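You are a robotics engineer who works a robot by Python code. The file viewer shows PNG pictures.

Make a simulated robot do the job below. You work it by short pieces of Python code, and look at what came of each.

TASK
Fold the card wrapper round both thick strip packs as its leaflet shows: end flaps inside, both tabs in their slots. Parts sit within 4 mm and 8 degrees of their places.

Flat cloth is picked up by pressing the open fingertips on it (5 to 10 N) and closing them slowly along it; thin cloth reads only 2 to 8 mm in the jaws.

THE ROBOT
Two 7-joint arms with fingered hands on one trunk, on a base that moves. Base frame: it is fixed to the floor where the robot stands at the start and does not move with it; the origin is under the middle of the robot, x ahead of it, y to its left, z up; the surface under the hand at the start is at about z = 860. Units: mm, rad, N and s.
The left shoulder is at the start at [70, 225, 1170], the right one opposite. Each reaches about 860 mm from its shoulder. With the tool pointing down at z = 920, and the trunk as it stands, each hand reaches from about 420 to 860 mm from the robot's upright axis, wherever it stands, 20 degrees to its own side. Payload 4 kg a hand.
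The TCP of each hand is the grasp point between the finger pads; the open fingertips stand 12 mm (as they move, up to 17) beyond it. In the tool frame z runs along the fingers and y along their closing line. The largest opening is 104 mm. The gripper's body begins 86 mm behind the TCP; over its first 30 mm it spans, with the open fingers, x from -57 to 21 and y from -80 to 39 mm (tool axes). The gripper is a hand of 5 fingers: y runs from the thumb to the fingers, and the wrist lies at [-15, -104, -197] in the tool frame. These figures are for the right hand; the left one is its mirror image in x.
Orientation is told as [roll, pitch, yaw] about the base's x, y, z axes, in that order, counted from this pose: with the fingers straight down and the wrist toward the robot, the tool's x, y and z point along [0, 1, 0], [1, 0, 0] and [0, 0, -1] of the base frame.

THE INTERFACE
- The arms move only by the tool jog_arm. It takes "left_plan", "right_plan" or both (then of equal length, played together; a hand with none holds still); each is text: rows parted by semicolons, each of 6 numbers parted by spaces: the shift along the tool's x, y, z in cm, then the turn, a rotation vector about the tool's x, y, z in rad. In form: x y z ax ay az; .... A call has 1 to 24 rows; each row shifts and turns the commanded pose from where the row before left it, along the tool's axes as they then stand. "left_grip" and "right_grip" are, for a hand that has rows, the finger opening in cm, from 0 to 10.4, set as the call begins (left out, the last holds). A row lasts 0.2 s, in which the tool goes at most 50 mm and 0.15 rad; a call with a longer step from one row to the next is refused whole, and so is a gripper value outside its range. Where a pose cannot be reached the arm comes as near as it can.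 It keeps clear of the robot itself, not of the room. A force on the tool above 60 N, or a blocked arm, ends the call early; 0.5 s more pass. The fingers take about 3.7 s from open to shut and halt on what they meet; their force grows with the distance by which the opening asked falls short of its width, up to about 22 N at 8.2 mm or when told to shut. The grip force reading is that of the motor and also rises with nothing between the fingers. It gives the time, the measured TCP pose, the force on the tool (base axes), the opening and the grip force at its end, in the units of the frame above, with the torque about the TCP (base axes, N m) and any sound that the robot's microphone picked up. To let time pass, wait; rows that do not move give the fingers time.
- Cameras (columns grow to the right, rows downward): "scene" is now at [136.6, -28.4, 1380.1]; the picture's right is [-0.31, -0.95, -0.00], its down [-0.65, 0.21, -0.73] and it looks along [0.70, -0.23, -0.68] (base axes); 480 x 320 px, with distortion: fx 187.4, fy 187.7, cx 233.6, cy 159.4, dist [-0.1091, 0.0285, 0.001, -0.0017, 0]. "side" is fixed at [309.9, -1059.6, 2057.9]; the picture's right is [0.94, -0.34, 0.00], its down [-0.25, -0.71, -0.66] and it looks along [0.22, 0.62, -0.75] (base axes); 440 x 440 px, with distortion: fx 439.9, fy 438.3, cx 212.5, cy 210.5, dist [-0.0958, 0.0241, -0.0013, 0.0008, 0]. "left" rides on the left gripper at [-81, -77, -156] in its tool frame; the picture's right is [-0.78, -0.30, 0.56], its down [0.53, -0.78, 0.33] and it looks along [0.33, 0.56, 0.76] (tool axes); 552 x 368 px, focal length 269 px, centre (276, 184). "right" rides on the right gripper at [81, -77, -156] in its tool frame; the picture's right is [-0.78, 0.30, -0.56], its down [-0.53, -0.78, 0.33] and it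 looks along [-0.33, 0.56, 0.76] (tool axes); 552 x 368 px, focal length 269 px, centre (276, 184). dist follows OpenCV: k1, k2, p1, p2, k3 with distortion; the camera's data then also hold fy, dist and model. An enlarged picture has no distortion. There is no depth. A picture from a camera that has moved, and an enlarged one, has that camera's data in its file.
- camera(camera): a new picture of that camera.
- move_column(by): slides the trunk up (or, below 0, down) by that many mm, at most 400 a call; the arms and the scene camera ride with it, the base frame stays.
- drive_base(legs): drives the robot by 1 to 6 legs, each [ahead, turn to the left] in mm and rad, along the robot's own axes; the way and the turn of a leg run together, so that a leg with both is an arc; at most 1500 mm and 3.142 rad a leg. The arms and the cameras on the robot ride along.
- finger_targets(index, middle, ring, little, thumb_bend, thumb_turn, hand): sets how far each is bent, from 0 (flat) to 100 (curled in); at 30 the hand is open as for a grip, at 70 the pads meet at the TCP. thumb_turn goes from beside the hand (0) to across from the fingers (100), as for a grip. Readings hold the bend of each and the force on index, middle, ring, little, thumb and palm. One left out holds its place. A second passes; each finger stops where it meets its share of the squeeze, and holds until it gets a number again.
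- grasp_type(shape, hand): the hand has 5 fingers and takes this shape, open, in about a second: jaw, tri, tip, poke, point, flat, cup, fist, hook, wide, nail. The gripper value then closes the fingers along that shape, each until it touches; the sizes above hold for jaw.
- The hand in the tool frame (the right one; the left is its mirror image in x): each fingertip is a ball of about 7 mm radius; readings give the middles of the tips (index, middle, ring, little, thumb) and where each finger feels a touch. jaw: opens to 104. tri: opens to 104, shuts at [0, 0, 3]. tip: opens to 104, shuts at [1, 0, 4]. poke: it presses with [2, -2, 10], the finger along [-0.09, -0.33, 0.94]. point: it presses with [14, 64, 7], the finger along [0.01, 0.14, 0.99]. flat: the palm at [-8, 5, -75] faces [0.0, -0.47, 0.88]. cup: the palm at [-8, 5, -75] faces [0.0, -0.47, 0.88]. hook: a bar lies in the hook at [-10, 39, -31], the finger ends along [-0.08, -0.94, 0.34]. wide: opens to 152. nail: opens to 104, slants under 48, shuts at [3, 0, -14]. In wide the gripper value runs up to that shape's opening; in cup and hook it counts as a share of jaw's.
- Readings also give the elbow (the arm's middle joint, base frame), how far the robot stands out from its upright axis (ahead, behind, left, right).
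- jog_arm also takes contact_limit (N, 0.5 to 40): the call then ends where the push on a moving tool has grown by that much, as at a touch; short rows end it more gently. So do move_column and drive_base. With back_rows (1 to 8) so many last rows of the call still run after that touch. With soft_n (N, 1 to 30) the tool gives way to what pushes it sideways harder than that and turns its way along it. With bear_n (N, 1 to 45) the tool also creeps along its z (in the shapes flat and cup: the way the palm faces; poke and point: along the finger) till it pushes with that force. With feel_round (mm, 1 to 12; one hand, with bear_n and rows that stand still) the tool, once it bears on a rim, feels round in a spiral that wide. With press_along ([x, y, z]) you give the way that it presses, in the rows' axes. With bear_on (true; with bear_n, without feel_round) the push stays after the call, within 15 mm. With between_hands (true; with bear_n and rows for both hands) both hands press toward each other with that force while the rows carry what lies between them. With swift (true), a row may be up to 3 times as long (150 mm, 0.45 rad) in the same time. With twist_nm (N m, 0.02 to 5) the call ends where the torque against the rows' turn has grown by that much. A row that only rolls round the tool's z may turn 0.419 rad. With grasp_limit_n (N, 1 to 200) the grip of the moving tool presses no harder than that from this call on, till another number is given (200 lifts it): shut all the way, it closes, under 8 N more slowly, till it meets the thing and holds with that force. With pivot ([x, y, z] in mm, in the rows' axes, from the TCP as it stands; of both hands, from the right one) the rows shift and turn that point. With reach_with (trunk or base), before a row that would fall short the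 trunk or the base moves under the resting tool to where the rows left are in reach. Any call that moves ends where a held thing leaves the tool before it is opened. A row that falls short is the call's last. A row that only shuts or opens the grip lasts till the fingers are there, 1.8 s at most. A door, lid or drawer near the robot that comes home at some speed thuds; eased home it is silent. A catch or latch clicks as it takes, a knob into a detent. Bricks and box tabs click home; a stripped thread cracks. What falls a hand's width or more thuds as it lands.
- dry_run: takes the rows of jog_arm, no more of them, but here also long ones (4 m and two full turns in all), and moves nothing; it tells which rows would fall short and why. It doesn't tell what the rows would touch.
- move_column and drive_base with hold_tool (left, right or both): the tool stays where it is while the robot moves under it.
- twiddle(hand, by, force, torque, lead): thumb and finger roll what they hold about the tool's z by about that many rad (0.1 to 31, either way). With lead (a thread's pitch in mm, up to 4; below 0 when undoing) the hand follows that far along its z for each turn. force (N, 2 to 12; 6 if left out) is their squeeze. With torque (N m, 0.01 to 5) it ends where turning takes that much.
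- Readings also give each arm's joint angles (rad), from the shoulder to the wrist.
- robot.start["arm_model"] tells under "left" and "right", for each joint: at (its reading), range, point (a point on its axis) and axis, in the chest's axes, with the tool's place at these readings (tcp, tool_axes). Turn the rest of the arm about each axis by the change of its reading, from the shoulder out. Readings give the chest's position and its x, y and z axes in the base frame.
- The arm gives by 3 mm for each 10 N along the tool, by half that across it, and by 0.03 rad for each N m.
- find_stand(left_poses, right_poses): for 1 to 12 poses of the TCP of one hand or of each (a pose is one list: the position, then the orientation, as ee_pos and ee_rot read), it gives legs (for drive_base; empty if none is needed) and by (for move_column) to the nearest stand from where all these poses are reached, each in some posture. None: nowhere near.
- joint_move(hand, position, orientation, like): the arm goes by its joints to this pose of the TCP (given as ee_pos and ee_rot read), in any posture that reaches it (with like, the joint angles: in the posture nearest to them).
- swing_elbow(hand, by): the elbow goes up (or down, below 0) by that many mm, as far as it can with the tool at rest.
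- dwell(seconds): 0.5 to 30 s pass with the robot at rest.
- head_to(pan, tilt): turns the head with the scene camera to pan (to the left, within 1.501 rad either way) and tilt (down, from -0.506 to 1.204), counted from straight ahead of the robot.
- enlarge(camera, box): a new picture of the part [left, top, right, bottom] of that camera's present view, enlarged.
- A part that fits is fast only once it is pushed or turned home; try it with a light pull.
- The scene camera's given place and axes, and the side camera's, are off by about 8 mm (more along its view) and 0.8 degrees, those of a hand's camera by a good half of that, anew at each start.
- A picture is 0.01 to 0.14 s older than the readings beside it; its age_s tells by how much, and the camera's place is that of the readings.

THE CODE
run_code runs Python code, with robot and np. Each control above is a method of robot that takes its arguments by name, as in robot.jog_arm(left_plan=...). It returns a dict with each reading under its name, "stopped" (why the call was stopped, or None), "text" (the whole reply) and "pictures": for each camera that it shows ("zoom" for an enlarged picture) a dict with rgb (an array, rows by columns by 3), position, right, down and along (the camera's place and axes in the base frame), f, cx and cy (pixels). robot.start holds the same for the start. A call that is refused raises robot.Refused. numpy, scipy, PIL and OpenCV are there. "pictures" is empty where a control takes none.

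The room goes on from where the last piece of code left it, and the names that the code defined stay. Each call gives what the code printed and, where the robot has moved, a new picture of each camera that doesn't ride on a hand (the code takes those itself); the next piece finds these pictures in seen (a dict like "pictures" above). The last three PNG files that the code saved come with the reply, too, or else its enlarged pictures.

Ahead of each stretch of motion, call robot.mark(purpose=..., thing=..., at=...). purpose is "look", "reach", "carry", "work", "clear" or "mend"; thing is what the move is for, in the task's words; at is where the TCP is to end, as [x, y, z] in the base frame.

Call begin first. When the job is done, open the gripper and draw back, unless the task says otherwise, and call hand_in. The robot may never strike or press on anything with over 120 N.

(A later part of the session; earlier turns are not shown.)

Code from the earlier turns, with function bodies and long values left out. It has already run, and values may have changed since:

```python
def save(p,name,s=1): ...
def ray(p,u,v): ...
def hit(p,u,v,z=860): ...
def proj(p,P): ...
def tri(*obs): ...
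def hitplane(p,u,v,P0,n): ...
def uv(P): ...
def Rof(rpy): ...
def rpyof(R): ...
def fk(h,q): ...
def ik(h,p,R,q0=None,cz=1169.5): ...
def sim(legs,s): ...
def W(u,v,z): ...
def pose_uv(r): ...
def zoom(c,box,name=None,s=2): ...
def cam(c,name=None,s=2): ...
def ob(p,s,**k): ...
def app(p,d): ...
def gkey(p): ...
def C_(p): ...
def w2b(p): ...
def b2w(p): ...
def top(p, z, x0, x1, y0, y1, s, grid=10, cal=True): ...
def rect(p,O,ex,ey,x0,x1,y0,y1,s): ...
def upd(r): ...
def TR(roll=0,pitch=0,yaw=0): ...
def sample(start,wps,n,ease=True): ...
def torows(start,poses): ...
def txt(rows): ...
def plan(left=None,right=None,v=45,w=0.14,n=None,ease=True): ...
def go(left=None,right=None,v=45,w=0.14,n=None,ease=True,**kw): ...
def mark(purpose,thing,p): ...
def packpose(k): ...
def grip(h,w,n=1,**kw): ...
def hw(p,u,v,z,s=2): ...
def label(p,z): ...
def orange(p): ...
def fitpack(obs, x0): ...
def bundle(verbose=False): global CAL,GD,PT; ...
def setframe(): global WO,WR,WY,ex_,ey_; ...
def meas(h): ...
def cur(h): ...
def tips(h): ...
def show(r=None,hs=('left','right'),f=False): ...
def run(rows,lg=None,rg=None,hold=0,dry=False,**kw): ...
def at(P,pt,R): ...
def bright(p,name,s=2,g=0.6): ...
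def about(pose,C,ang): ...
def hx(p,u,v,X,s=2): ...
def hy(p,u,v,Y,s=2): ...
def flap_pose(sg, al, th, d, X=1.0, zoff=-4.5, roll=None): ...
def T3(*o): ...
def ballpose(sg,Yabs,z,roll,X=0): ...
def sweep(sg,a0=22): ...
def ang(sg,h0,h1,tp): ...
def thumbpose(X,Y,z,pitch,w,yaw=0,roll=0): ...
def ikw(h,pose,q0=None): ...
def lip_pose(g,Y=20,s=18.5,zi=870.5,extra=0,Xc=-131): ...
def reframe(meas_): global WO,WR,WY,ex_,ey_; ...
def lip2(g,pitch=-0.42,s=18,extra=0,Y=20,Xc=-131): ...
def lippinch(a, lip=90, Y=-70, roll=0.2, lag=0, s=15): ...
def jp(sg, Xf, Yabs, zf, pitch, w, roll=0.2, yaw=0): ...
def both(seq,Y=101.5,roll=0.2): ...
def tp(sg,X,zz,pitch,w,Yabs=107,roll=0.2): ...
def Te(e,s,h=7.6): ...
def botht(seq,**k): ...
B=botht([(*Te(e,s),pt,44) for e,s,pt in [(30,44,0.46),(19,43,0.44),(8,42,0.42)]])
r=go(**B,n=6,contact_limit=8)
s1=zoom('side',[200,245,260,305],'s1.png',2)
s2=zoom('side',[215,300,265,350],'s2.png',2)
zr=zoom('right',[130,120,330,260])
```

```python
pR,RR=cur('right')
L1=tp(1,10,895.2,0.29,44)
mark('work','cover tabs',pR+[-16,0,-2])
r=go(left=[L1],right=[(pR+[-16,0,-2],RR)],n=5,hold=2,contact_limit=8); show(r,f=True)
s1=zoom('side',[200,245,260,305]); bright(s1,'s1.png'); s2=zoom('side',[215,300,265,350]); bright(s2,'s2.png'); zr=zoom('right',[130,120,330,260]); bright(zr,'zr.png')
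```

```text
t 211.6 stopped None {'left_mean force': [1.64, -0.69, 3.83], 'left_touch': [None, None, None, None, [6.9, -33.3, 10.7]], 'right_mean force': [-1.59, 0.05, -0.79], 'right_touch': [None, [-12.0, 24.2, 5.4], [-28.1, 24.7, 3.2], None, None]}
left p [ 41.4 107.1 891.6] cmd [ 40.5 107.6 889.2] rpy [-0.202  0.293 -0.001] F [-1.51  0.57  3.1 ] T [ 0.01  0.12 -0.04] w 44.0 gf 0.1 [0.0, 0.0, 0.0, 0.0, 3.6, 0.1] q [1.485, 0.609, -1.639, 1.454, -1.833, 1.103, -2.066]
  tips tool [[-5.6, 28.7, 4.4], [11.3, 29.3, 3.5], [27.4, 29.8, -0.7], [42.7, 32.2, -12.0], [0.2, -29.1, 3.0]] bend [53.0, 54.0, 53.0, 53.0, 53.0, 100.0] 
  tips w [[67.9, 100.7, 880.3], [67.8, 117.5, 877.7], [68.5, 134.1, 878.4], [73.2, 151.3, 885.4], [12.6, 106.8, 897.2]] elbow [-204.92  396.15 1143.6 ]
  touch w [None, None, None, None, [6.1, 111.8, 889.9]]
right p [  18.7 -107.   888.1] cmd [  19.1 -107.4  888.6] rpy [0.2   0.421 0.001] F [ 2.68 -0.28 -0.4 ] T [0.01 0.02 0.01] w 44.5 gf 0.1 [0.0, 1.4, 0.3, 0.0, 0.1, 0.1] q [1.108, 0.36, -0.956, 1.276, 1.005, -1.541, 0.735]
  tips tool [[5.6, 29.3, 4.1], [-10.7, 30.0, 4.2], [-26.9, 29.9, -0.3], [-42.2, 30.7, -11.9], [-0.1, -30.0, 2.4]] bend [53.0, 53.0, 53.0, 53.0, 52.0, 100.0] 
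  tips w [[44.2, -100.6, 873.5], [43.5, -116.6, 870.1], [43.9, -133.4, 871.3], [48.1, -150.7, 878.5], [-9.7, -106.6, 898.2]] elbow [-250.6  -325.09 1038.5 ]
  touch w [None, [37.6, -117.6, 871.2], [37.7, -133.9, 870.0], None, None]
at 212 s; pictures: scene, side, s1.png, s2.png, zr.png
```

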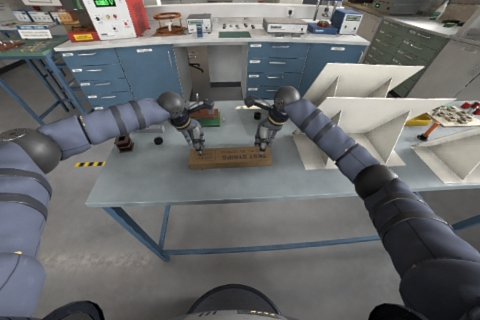

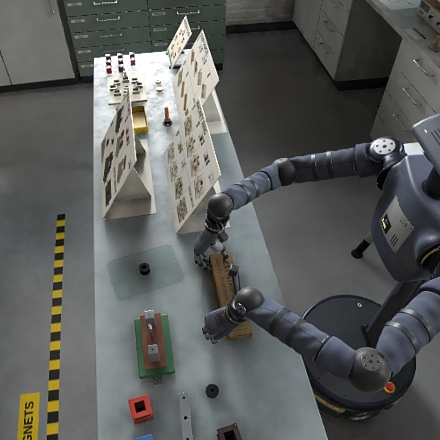

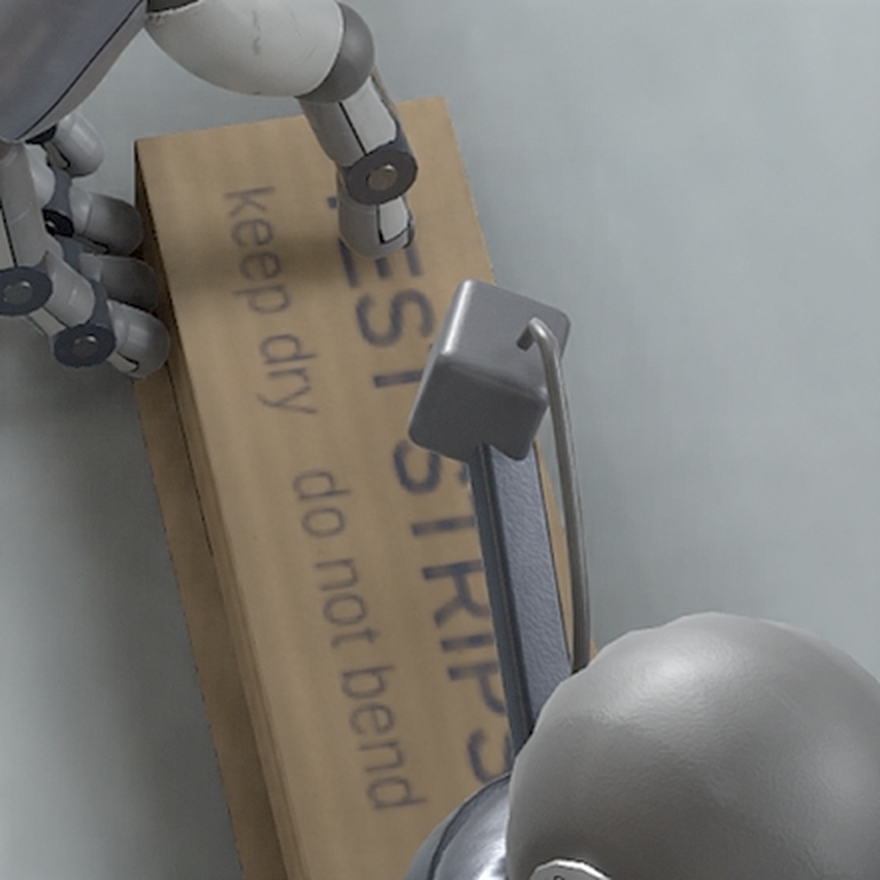

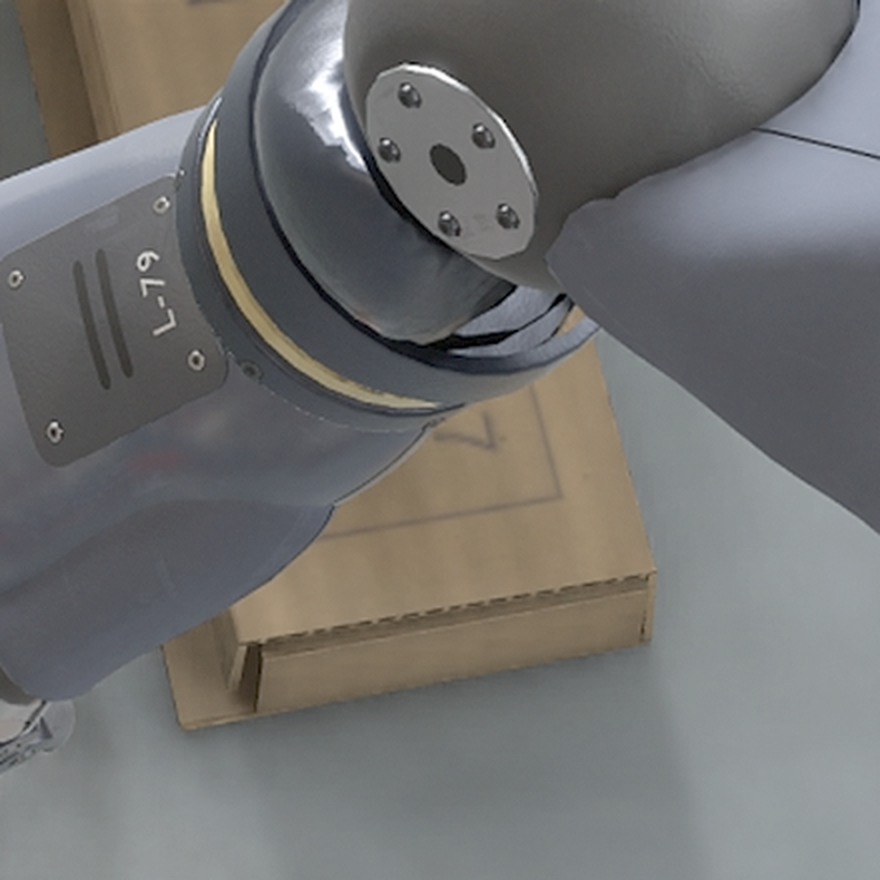

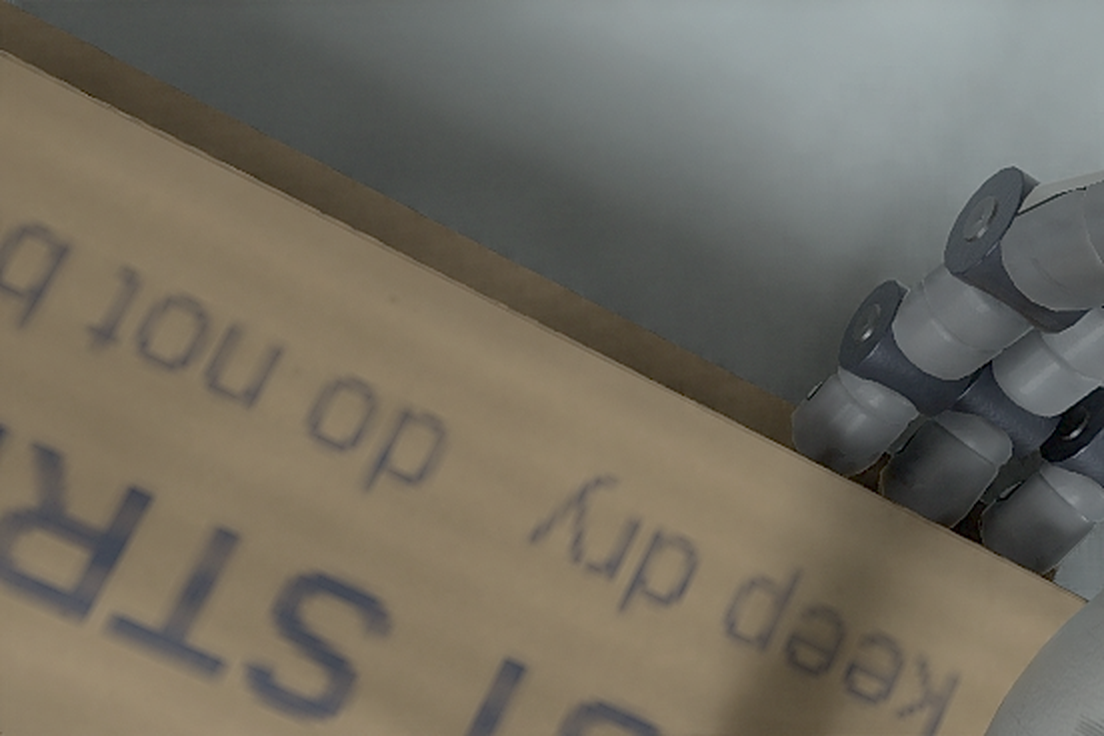

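```python
s3=zoom('side',[222,326,240,344]); bright(s3,'s3.png')
s4=zoom('side',[205,268,225,288]); bright(s4,'s4.png')
for nm,u,v in [('base front',182,727),('base back',651,641),('hinge2',655,574),('crease',240,645),('lip end',230,691),('wall front bottom',256,713),('wall front top',262,659)]:
    print(nm,hy(s2,u,v,146.4).round(1))
print(b2w(C_(s2)['position']))
```

```text
base front [ 46.2 146.4 861.5]
base back [-34.8 146.4 861. ]
hinge2 [-33.5 146.4 887.1]
crease [ 37.2 146.4 889.3]
lip end [ 38.3 146.4 872.1]
wall front bottom [ 33.5 146.4 861.6]
wall front top [ 33.2 146.4 882.3]
[ 191.05  664.56 2059.56]
at 212 s; pictures: s3.png, s4.png
```

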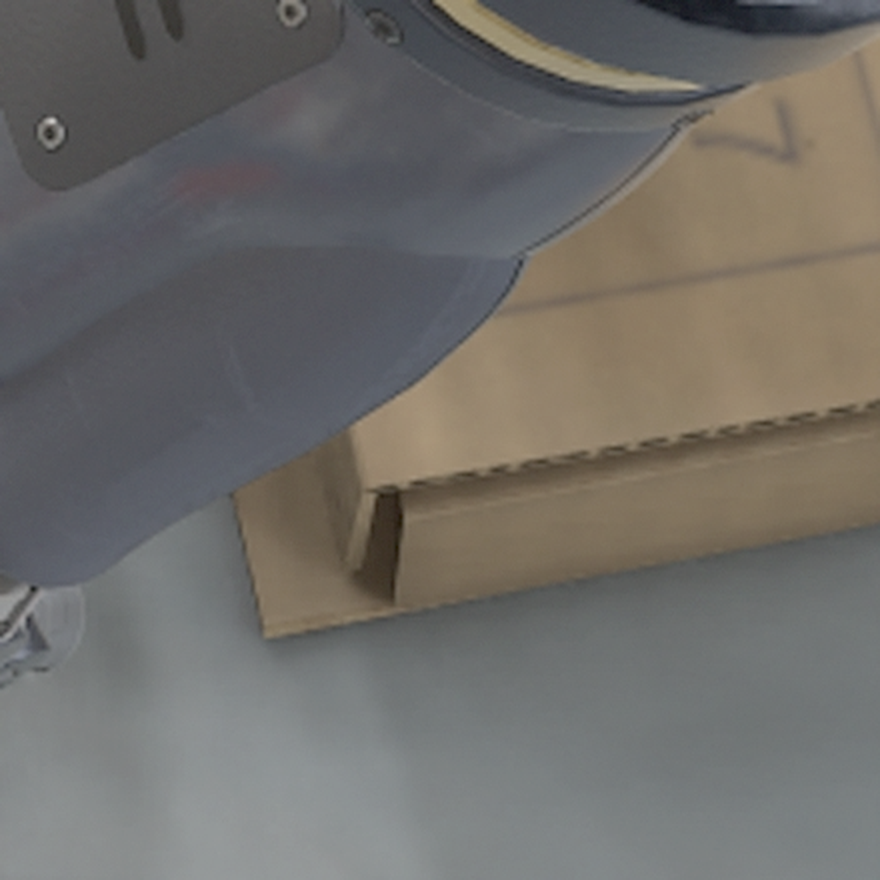

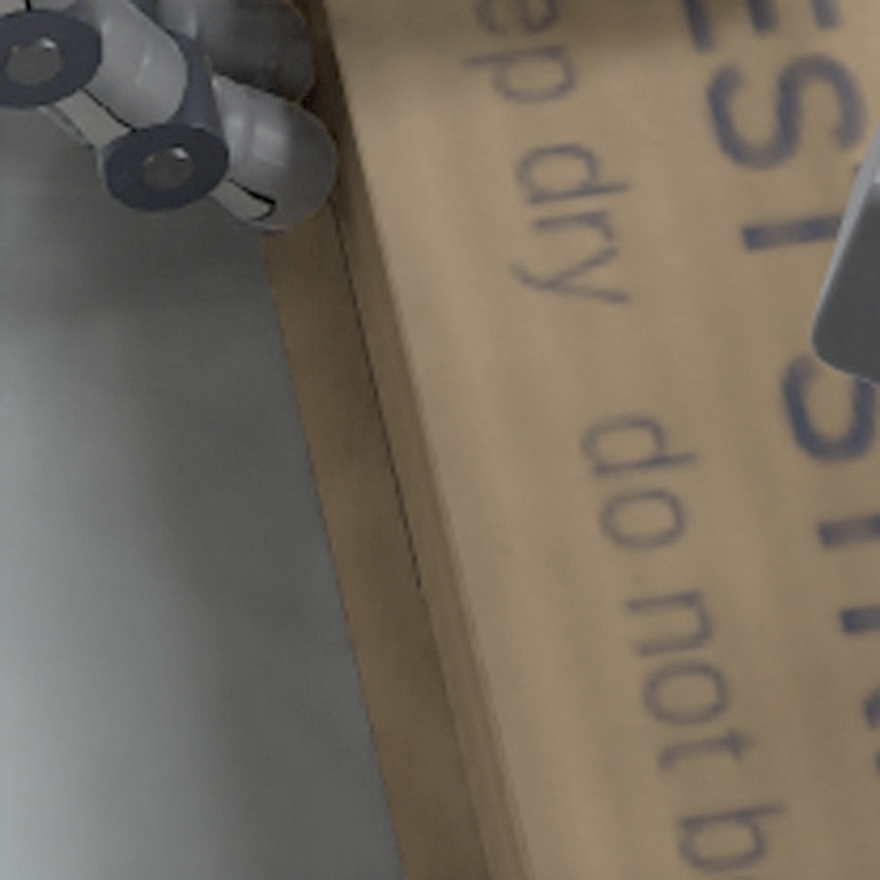

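```python
print([hy(s3,u,v,146.4).round(1).tolist() for u,v in [(264,632),(344,568),(358,569),(366,492),(396,602),(404,512)]])
pR,RR=cur('right')
r=go(right=[(pR+[-1.6,0,0],RR)],n=1); show(r,f=True)
s3=zoom('side',[222,326,240,344]); bright(s3,'s3.png')
s4=zoom('side',[205,268,225,288]); bright(s4,'s4.png')
```

```text
[[46.6, 146.4, 861.8], [38.8, 146.4, 873.2], [37.4, 146.4, 872.4], [37.2, 146.4, 889.7], [33.3, 146.4, 863.1], [33.2, 146.4, 883.5]]
t 212.1 stopped None {'left_touch': [None, None, None, None, [5.9, -32.4, 11.2]], 'right_touch': [None, [-11.9, 23.5, 6.4], [-28.0, 24.5, 2.5], None, None], 'heard': 'click, click, click, click'}
left p [ 41.6 107.1 891.4] cmd [ 40.5 107.6 889.2] rpy [-0.202  0.293 -0.001] F [-1.1   0.53  3.9 ] T [ 0.02  0.15 -0.06] w 43.5 gf 0.1 [0.0, 0.1, 0.0, 0.1, 3.9, 0.0] q [1.485, 0.609, -1.639, 1.454, -1.833, 1.103, -2.066]
  tips tool [[-5.6, 28.7, 4.4], [11.3, 29.3, 3.5], [27.4, 29.8, -0.7], [42.7, 32.2, -12.0], [0.2, -29.1, 3.0]] bend [53.0, 54.0, 53.0, 53.0, 54.0, 100.0] 
  tips w [[68.1, 100.7, 880.1], [68.0, 117.4, 877.5], [68.7, 134.0, 878.2], [73.4, 151.3, 885.2], [12.8, 106.7, 897.0]] elbow [-204.92  396.15 1143.6 ]
  touch w [None, None, None, None, [7.0, 110.6, 889.1]]
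right p [  18.8 -107.2  889.7] cmd [  17.5 -107.4  888.6] rpy [0.2   0.421 0.001] F [ 2.21 -0.56 -1.6 ] T [0.02 0.   0.03] w 44.4 gf 0.0 [0.1, 1.5, 0.5, 0.1, 0.0, 0.0] q [1.107, 0.361, -0.956, 1.281, 1.004, -1.543, 0.738]
  tips tool [[5.6, 29.3, 4.1], [-10.7, 30.0, 4.2], [-26.9, 29.9, -0.3], [-42.2, 30.7, -11.9], [-0.1, -30.0, 2.4]] bend [53.0, 53.0, 53.0, 53.0, 52.0, 100.0] 
  tips w [[44.4, -100.9, 875.1], [43.7, -116.9, 871.7], [44.1, -133.6, 872.9], [48.2, -150.9, 880.1], [-9.5, -106.9, 899.8]] elbow [-249.74 -326.67 1039.2 ]
  touch w [None, [36.7, -117.6, 872.2], [37.9, -134.2, 872.4], None, None]
at 212 s; pictures: scene, side, s3.png, s4.png
```

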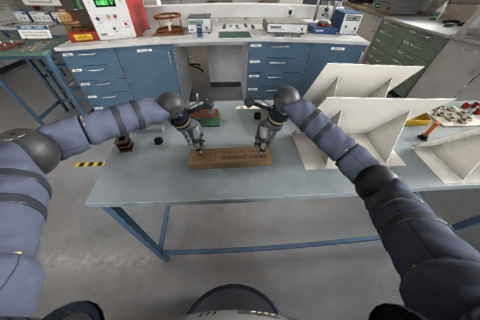

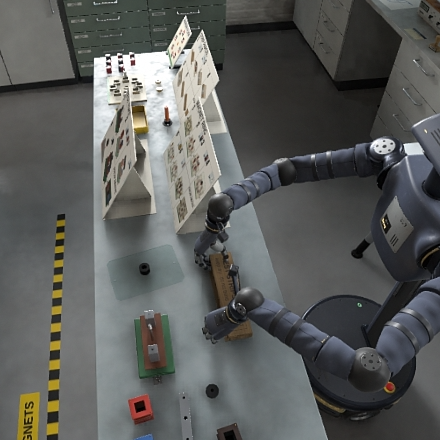

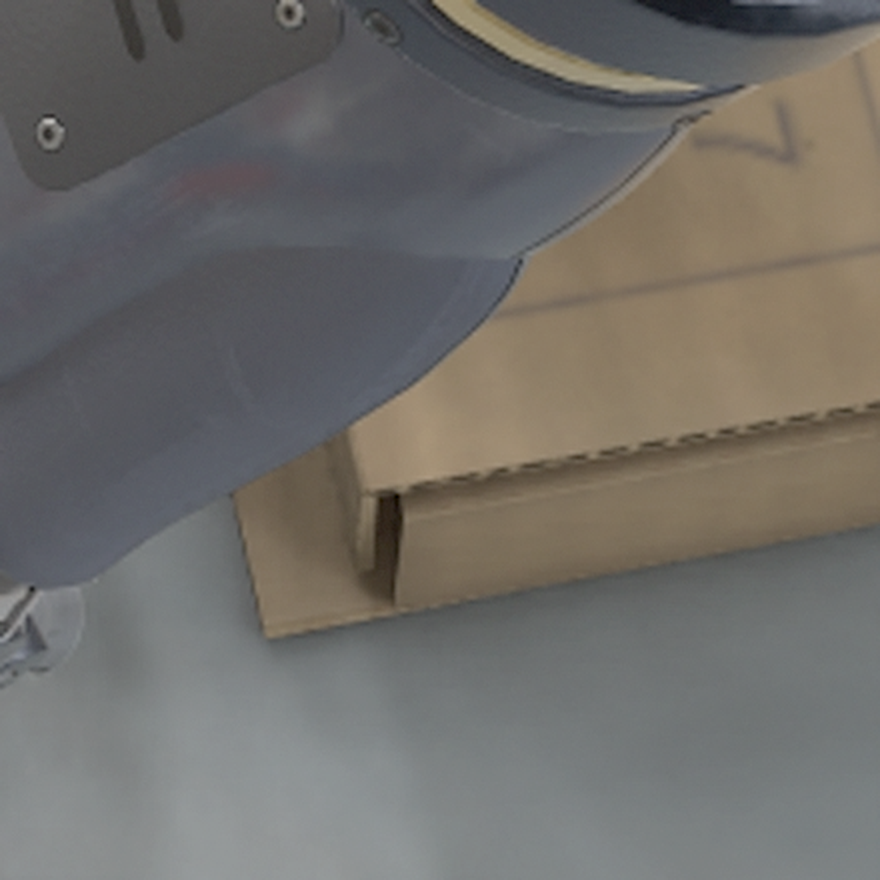

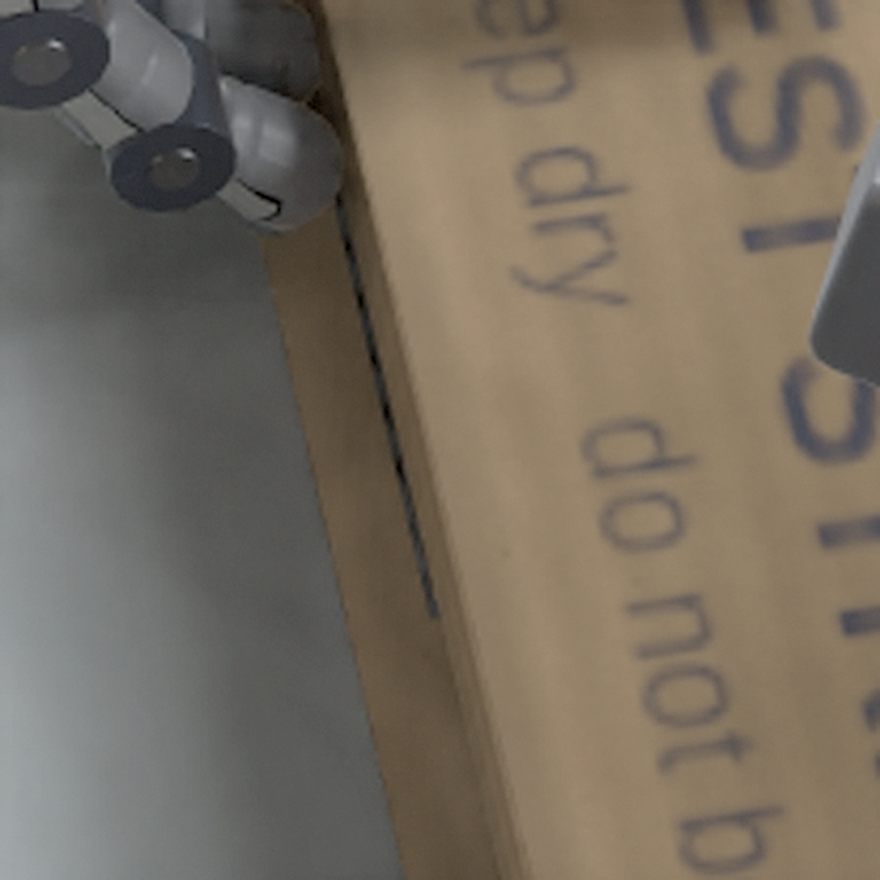

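```python
pL,RL=cur('left')
mark('work','cover tabs',pL+[0,0,-1])
r=go(left=[(pL+[0,0,-3.5],RL)],n=2,hold=2,contact_limit=9); show(r,f=True)
s3=zoom('side',[222,326,240,344]); bright(s3,'s3.png')
s4=zoom('side',[205,268,225,288]); bright(s4,'s4.png')
```

```text
t 213.1 stopped None {'left_mean force': [0.48, -1.58, 8.3], 'left_touch': [None, None, None, None, [5.6, -31.7, 10.8]], 'right_mean force': [-2.53, 0.25, -1.03], 'right_touch': [None, [-12.3, 23.2, 6.1], [-27.6, 23.9, 1.9], None, None]}
left p [ 41.2 106.6 890.5] cmd [ 40.5 107.6 885.7] rpy [-0.204  0.295 -0.001] F [-1.34  1.41  7.1 ] T [ 0.04  0.28 -0.02] w 44.6 gf 0.1 [0.1, 0.0, 0.0, 0.0, 8.1, 0.1] q [1.484, 0.609, -1.637, 1.45, -1.831, 1.101, -2.07]
  tips tool [[-5.6, 28.7, 4.4], [11.3, 29.3, 3.5], [27.4, 29.8, -0.7], [42.7, 32.2, -12.0], [0.2, -29.1, 3.0]] bend [53.0, 54.0, 53.0, 53.0, 51.0, 100.0] 
  tips w [[67.8, 100.2, 879.1], [67.6, 116.9, 876.5], [68.4, 133.5, 877.2], [73.0, 150.8, 884.1], [12.5, 106.2, 896.1]] elbow [-202.13  395.17 1142.8 ]
  touch w [None, None, None, None, [7.5, 109.9, 888.5]]
right p [  18.7 -107.3  889.6] cmd [  17.5 -107.4  888.6] rpy [0.2   0.421 0.001] F [ 1.78  0.89 -1.5 ] T [0.04 0.02 0.07] w 44.5 gf 0.1 [0.0, 1.8, 0.8, 0.0, 0.0, 0.0] q [1.107, 0.361, -0.956, 1.281, 1.005, -1.543, 0.738]
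  tips tool [[5.6, 29.3, 4.1], [-10.7, 28.8, 3.9], [-27.7, 28.1, -0.2], [-42.2, 30.7, -11.9], [-0.1, -30.0, 2.4]] bend [53.0, 53.0, 54.0, 53.0, 52.0, 100.0] 
  tips w [[44.3, -100.9, 875.0], [42.6, -117.0, 872.4], [42.2, -134.4, 873.3], [48.1, -151.0, 880.0], [-9.6, -106.9, 899.7]] elbow [-249.74 -326.67 1039.2 ]
  touch w [None, [36.5, -118.1, 872.4], [37.6, -133.9, 873.1], None, None]
at 213 s; pictures: scene, side, s3.png, s4.png
```

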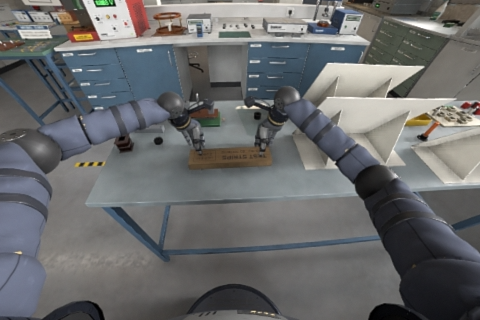

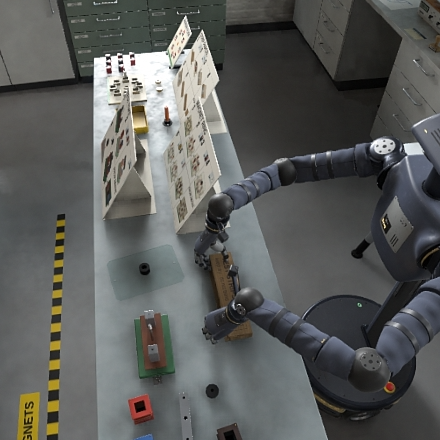

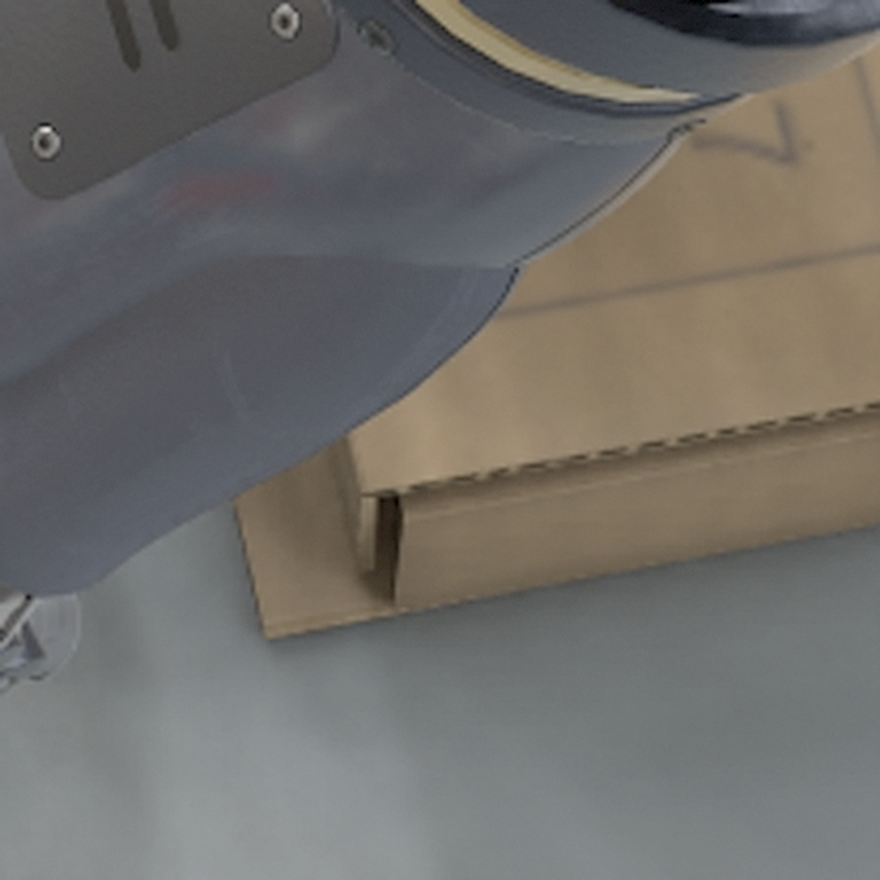

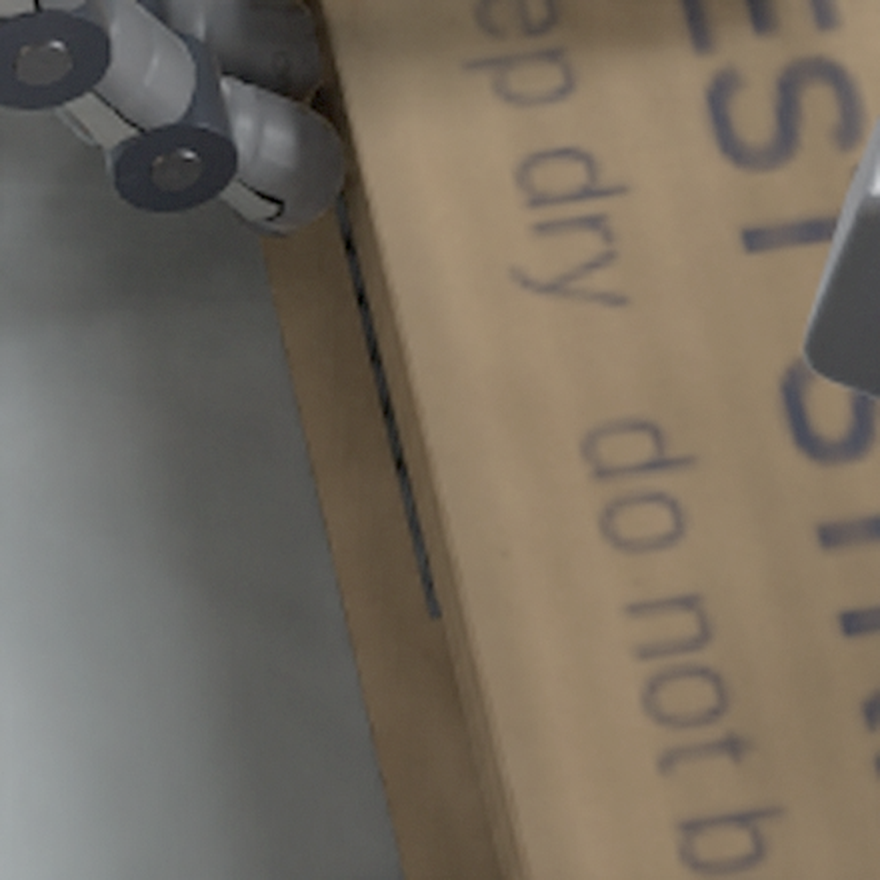

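```python
pL,RL=cur('left');pR,RR=cur('right')
mark('work','cover tabs',pR+[0,0,6])
r=go(left=[(pL+[0,0,13],RL)],right=[(pR+[-0.7,0,6],RR)],n=4,hold=2); show(r,f=True)
s3=zoom('side',[222,326,240,344]); bright(s3,'s3.png')
s4=zoom('side',[205,268,225,288]); bright(s4,'s4.png')
```

```text
t 214.5 stopped None {'left_mean force': [-0.18, 0.26, 0.54], 'left_touch': [None, None, None, None, [0.6, -25.5, 9.3]], 'right_mean force': [-1.29, 0.31, 0.35], 'right_touch': [None, [-12.2, 21.7, 5.9], None, None, None]}
left p [ 40.9 108.5 897.5] cmd [ 40.7 107.9 898.3] rpy [-0.202  0.29  -0.003] F [-0.18 -0.13 -0.6 ] T [-0.03  0.02 -0.04] w 43.9 gf 0.1 [0.0, 0.0, 0.0, 0.1, 0.5, 0.1] q [1.496, 0.616, -1.634, 1.466, -1.829, 1.115, -2.065]
  tips tool [[-5.6, 28.7, 4.4], [11.3, 29.3, 3.5], [27.4, 29.8, -0.7], [42.7, 32.2, -12.0], [0.9, -28.0, 3.8]] bend [53.0, 54.0, 53.0, 53.0, 53.0, 100.0] 
  tips w [[67.5, 102.0, 886.2], [67.4, 118.8, 883.7], [68.2, 135.4, 884.4], [72.9, 152.6, 891.3], [13.0, 108.7, 901.8]] elbow [-203.15  397.14 1147.4 ]
  touch w [None, None, None, None, [13.9, 107.3, 895.9]]
right p [  18.9 -107.   894. ] cmd [  17.4 -107.3  894.4] rpy [0.2   0.421 0.001] F [ 1.48 -0.37  0.9 ] T [-0.02 -0.05  0.02] w 44.1 gf 0.0 [0.0, 1.3, 0.0, 0.0, 0.0, 0.0] q [1.115, 0.36, -0.953, 1.285, 1.007, -1.553, 0.742]
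  tips tool [[5.6, 29.3, 4.1], [-10.8, 26.8, 2.7], [-26.9, 30.0, -0.1], [-42.2, 30.7, -11.9], [-0.1, -30.0, 2.4]] bend [53.0, 55.0, 53.0, 53.0, 52.0, 100.0] 
  tips w [[44.4, -100.7, 879.4], [41.4, -117.1, 878.7], [44.1, -133.4, 877.0], [48.3, -150.7, 884.4], [-9.5, -106.7, 904.1]] elbow [-251.2  -329.64 1038.4 ]
  touch w [None, [35.3, -117.8, 877.6], None, None, None]
at 215 s; pictures: scene, side, s3.png, s4.png
```

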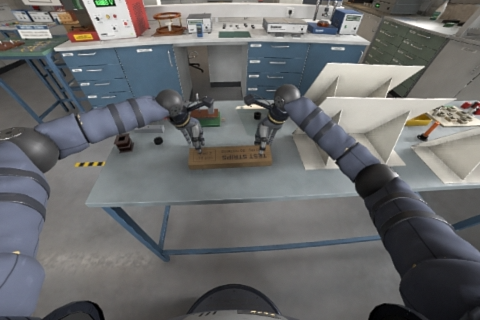

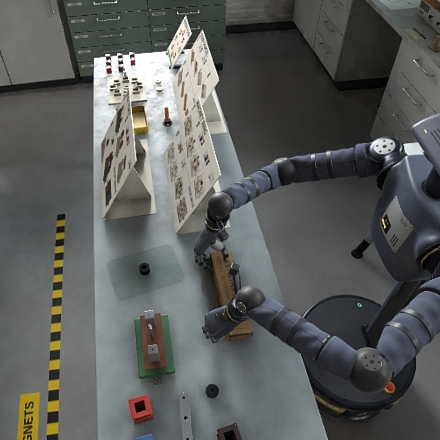

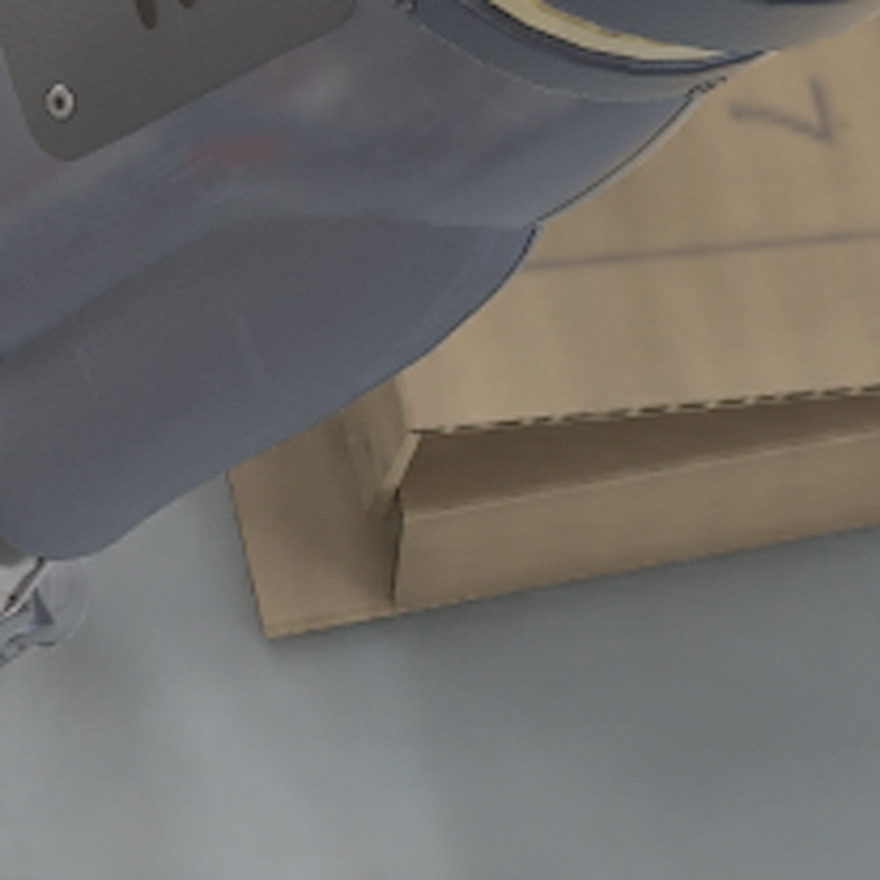

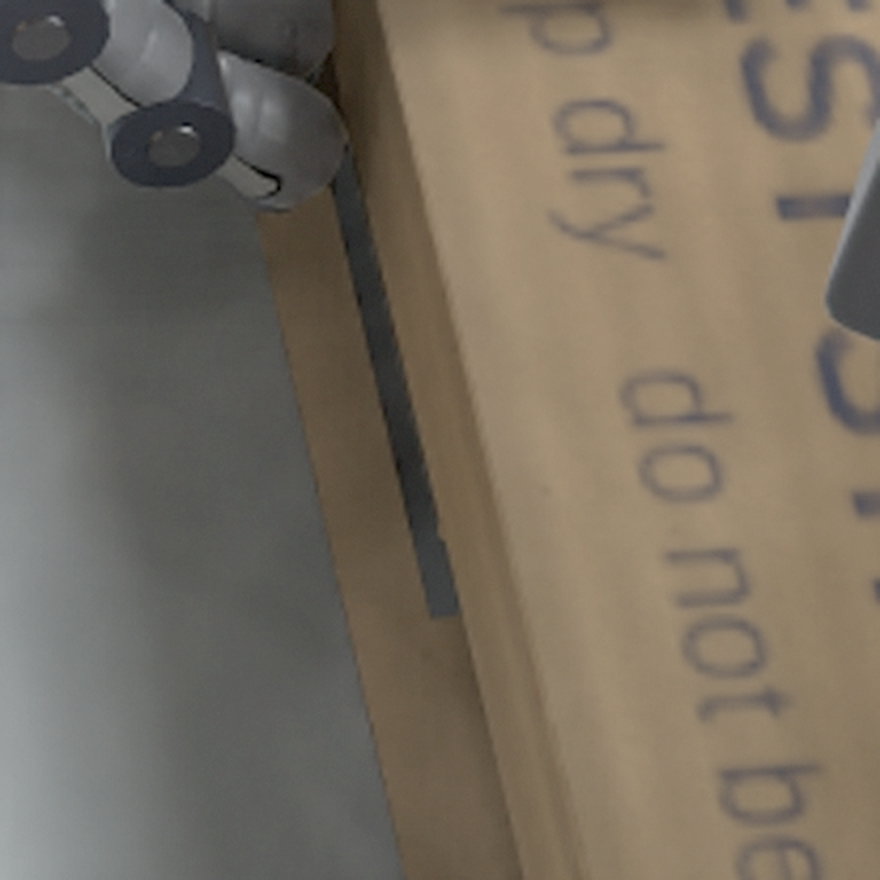

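```python
pR,RR=cur('right')
L1=tp(1,23,894.5,0.29,44,Yabs=100)
mark('mend','cover tabs',L1[0])
r=go(left=[tp(1,20,902,0.29,44,Yabs=102),L1],right=[(np.array([18.3,-107.4,888.6]),RR)],n=5,hold=2,contact_limit=9); show(r,f=True); print(r['text'][-600:])
s3=zoom('side',[222,326,240,344]); bright(s3,'s3.png')
s4=zoom('side',[205,268,225,288]); bright(s4,'s4.png')
```

```text
t 216.4 stopped None {'left_mean force': [0.25, -1.65, 4.81], 'left_touch': [None, None, None, None, [7.2, -34.7, 11.2]], 'right_mean force': [-0.87, -0.4, -0.32], 'right_touch': [None, [-12.8, 24.5, 6.4], None, None, None], 'heard': 'click, click, click, click'}
left p [ 52.1 101.5 890.2] cmd [ 53.5 100.6 888.5] rpy [-0.202  0.295 -0.004] F [-1.78  1.64  4.8 ] T [ 0.03  0.12 -0.04] w 44.9 gf 0.1 [0.1, 0.1, 0.1, 0.1, 4.5, 0.0] q [1.48, 0.572, -1.632, 1.391, -1.822, 1.1, -2.096]
  tips tool [[-5.6, 28.7, 4.4], [11.3, 29.3, 3.5], [27.4, 29.8, -0.7], [42.7, 32.2, -12.0], [1.1, -31.8, 2.7]] bend [53.0, 54.0, 53.0, 53.0, 53.0, 100.0] 
  tips w [[78.6, 95.1, 878.8], [78.5, 111.8, 876.2], [79.3, 128.4, 876.9], [84.0, 145.6, 883.9], [20.8, 102.2, 896.7]] elbow [-200.01  383.06 1138.5 ]
  touch w [None, None, None, None, [15.3, 106.5, 888.4]]
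right p [  17.7 -105.8  888.6] cmd [  18.1 -106.9  888.6] rpy [0.2   0.421 0.001] F [ 1.13 -0.12  0.4 ] T [ 0.04 -0.03  0.02] w 44.8 gf 0.0 [0.1, 0.9, 0.2, 0.0, 0.1, 0.0] q [1.107, 0.358, -0.955, 1.281, 1.002, -1.545, 0.74]
  tips tool [[5.6, 29.3, 4.1], [-11.2, 29.9, 4.0], [-26.9, 30.0, -0.1], [-42.2, 30.7, -11.9], [-0.1, -30.0, 2.4]] bend [53.0, 53.0, 53.0, 53.0, 52.0, 100.0] 
  tips w [[43.2, -99.5, 874.0], [42.5, -116.0, 870.8], [42.9, -132.2, 871.6], [47.1, -149.5, 879.0], [-10.7, -105.4, 898.7]] elbow [-249.97 -325.9  1038.9 ]
  touch w [None, [36.4, -117.1, 870.5], None, None, None]
h: [-, [-12.8, 24.5, 6.4], -, -, -]
right_joint angles: [1.107, 0.358, -0.955, 1.281, 1.002, -1.545, 0.74]
right_elbow: [906.7, -155.1, 1038.9]
left joints allow a turn about the tool's z of: [0.524, -1.571]
right joints allow a turn about the tool's z of: [1.396, -1.396]
trunk travel left (down, up): [-663.0, 277.0]
robot x, y, heading: [1181.1, -555.1, 2.909]
stands out: [699.0, 270.0, 457.0, 407.0]
chest position: [1182.5, -552.9, 1167.6]
chest axes: [[-0.9735, 0.2286, 0.0004], [-0.2286, -0.9735, -0.0002], [0.0003, -0.0003, 1.0]]
head pan, tilt: [0.0, 0.85]
heard: click, click, click, click
at 216 s; pictures: scene, side, s3.png, s4.png
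```

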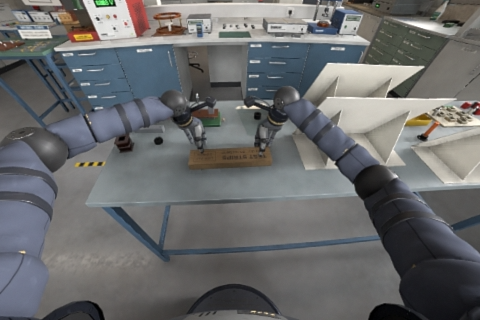

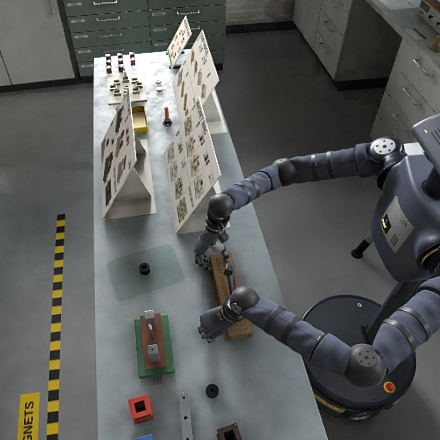

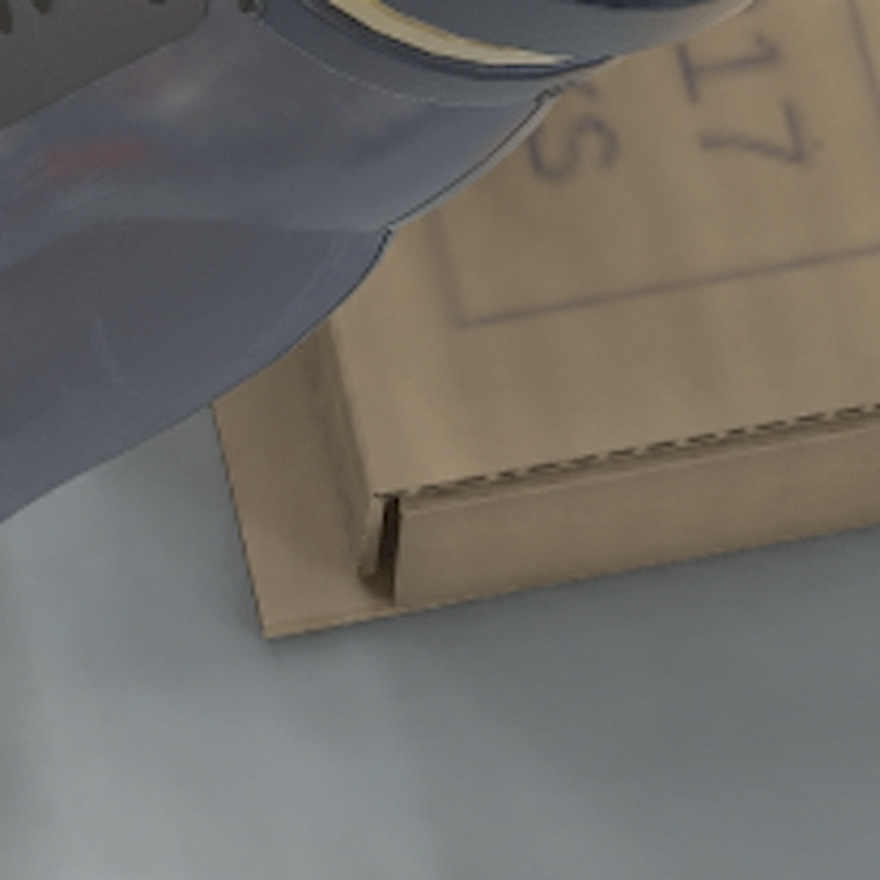

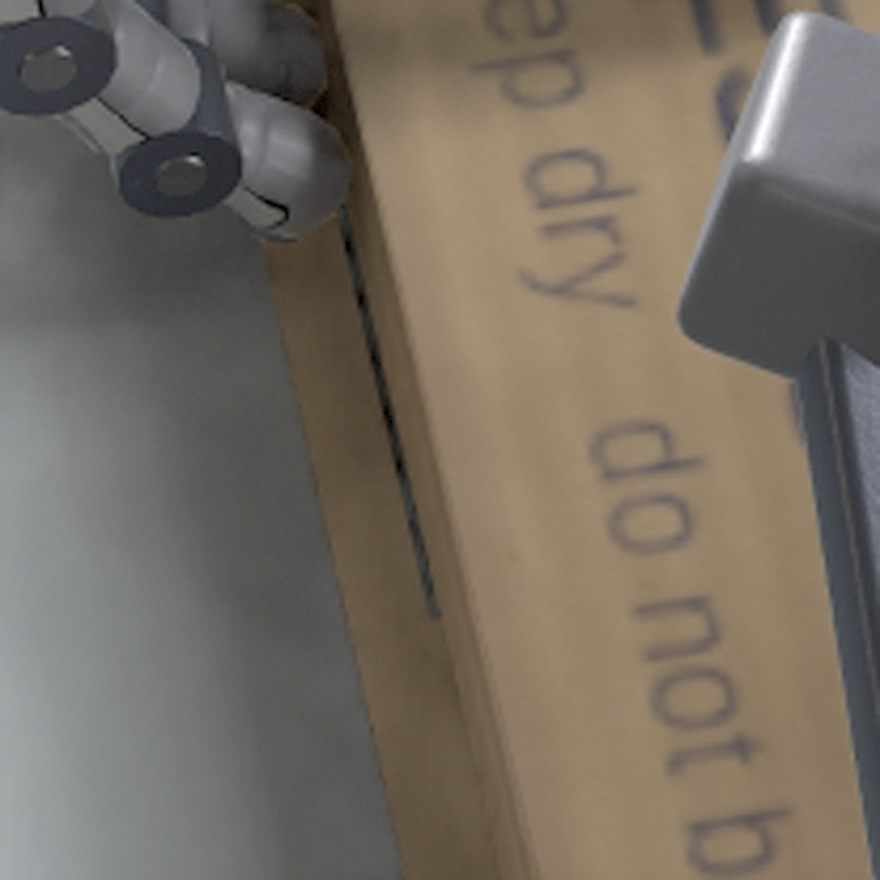

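```python
R1=tp(-1,22,896,0.29,44,Yabs=100)
pR,RR=cur('right')
mark('work','cover tabs',R1[0])
r=go(right=[(pR+[10,0,1],RR),tp(-1,21,900,0.29,44,Yabs=100),R1],n=5); show(r,f=True)
s3=zoom('side',[222,326,240,344]); bright(s3,'s3a.png')
pL,RL=cur('left');pR,RR=cur('right')
r=go(left=[(pL+[-1,0,-7],RL)],right=[(pR+[0,0,-8],RR)],n=3,hold=3,contact_limit=14); show(r,f=True)
s3=zoom('side',[222,326,240,344]); bright(s3,'s3.png')
s4=zoom('side',[205,268,225,288]); bright(s4,'s4.png')
```

```text
t 217.9 stopped None {'left_touch': [None, None, None, None, [6.3, -32.7, 11.6]]}
left p [ 51.9 101.5 890.5] cmd [ 53.5 100.6 888.5] rpy [-0.202  0.295 -0.004] F [-0.8   1.19  4.5 ] T [ 0.03  0.15 -0.05] w 43.0 gf 0.1 [0.0, 0.0, 0.0, 0.1, 4.6, 0.1] q [1.48, 0.572, -1.632, 1.391, -1.82, 1.1, -2.096]
  tips tool [[-5.6, 28.7, 4.4], [11.3, 29.3, 3.5], [27.4, 29.8, -0.7], [42.7, 32.2, -12.0], [-0.3, -29.8, 3.0]] bend [53.0, 54.0, 53.0, 53.0, 54.0, 100.0] 
  tips w [[78.4, 95.0, 879.1], [78.3, 111.8, 876.5], [79.1, 128.4, 877.2], [83.8, 145.6, 884.2], [22.5, 100.7, 896.4]] elbow [-200.01  383.06 1138.5 ]
  touch w [None, None, None, None, [16.9, 105.5, 887.9]]
right p [ 52.3 -99.7 890.6] cmd [  52.5 -100.3  890.1] rpy [0.194 0.286 0.002] F [ 0.33  0.46 -0.1 ] T [0.03 0.01 0.02] w 44.2 gf 0.0 [0.0, 0.0, 0.0, 0.0, 0.0, 0.1] q [1.114, 0.332, -0.962, 1.244, 0.918, -1.422, 0.716]
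  tips tool [[5.6, 29.3, 4.1], [-10.9, 29.0, 3.9], [-26.9, 30.0, -0.1], [-42.2, 30.7, -11.9], [-0.1, -30.0, 2.4]] bend [53.0, 53.0, 53.0, 53.0, 52.0, 100.0] 
  tips w [[79.5, -93.4, 879.5], [78.4, -109.6, 876.7], [79.6, -126.1, 877.3], [82.8, -143.4, 885.3], [22.8, -99.4, 896.8]] elbow [-248.93 -319.05 1038.6 ]
t 219.3 stopped None {'left_mean force': [-1.02, -3.02, 15.14], 'left_touch': [None, None, None, None, [5.2, -33.0, 10.9]], 'right_mean force': [-3.1, 1.63, 11.29], 'right_touch': [None, None, None, None, [-6.1, -32.2, 10.8]]}
left p [ 52.2 101.7 889.7] cmd [ 52.2 101.7 889.7] rpy [-0.205  0.297 -0.007] F [ 1.03  3.1  14.4 ] T [ 0.06  0.57 -0.13] w 44.6 gf 0.0 [0.0, 0.0, 0.0, 0.0, 15.0, 0.1] q [1.475, 0.567, -1.63, 1.375, -1.813, 1.098, -2.11]
  tips tool [[-5.6, 28.7, 4.4], [11.3, 29.3, 3.5], [27.4, 29.8, -0.7], [42.7, 32.2, -12.0], [0.7, -30.4, 3.1]] bend [53.0, 54.0, 53.0, 53.0, 52.0, 100.0] 
  tips w [[78.7, 95.1, 878.3], [78.7, 111.8, 875.6], [79.5, 128.4, 876.3], [84.3, 145.7, 883.2], [22.2, 101.9, 895.6]] elbow [-201.38  384.05 1136.4 ]
  touch w [None, None, None, None, [17.3, 104.8, 888.1]]
right p [  53.8 -100.   890.7] cmd [  53.8 -100.   890.7] rpy [0.199 0.288 0.002] F [ 3.42 -1.79 11.8 ] T [-0.04  0.37  0.08] w 44.5 gf 0.1 [0.0, 0.1, 0.0, 0.1, 11.8, 0.0] q [1.115, 0.326, -0.96, 1.225, 0.92, -1.417, 0.705]
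  tips tool [[5.6, 29.3, 4.1], [-10.9, 29.0, 3.9], [-26.9, 30.0, -0.1], [-42.2, 30.7, -11.9], [-0.1, -30.0, 2.4]] bend [53.0, 53.0, 53.0, 53.0, 53.0, 100.0] 
  tips w [[81.1, -93.6, 879.6], [79.9, -109.8, 876.7], [81.1, -126.3, 877.2], [84.3, -143.6, 885.2], [24.4, -99.6, 896.9]] elbow [-247.05 -316.22 1034.2 ]
  touch w [None, None, None, None, [19.6, -103.9, 888.5]]
at 219 s; pictures: scene, side, s3a.png, s3.png, s4.png
```

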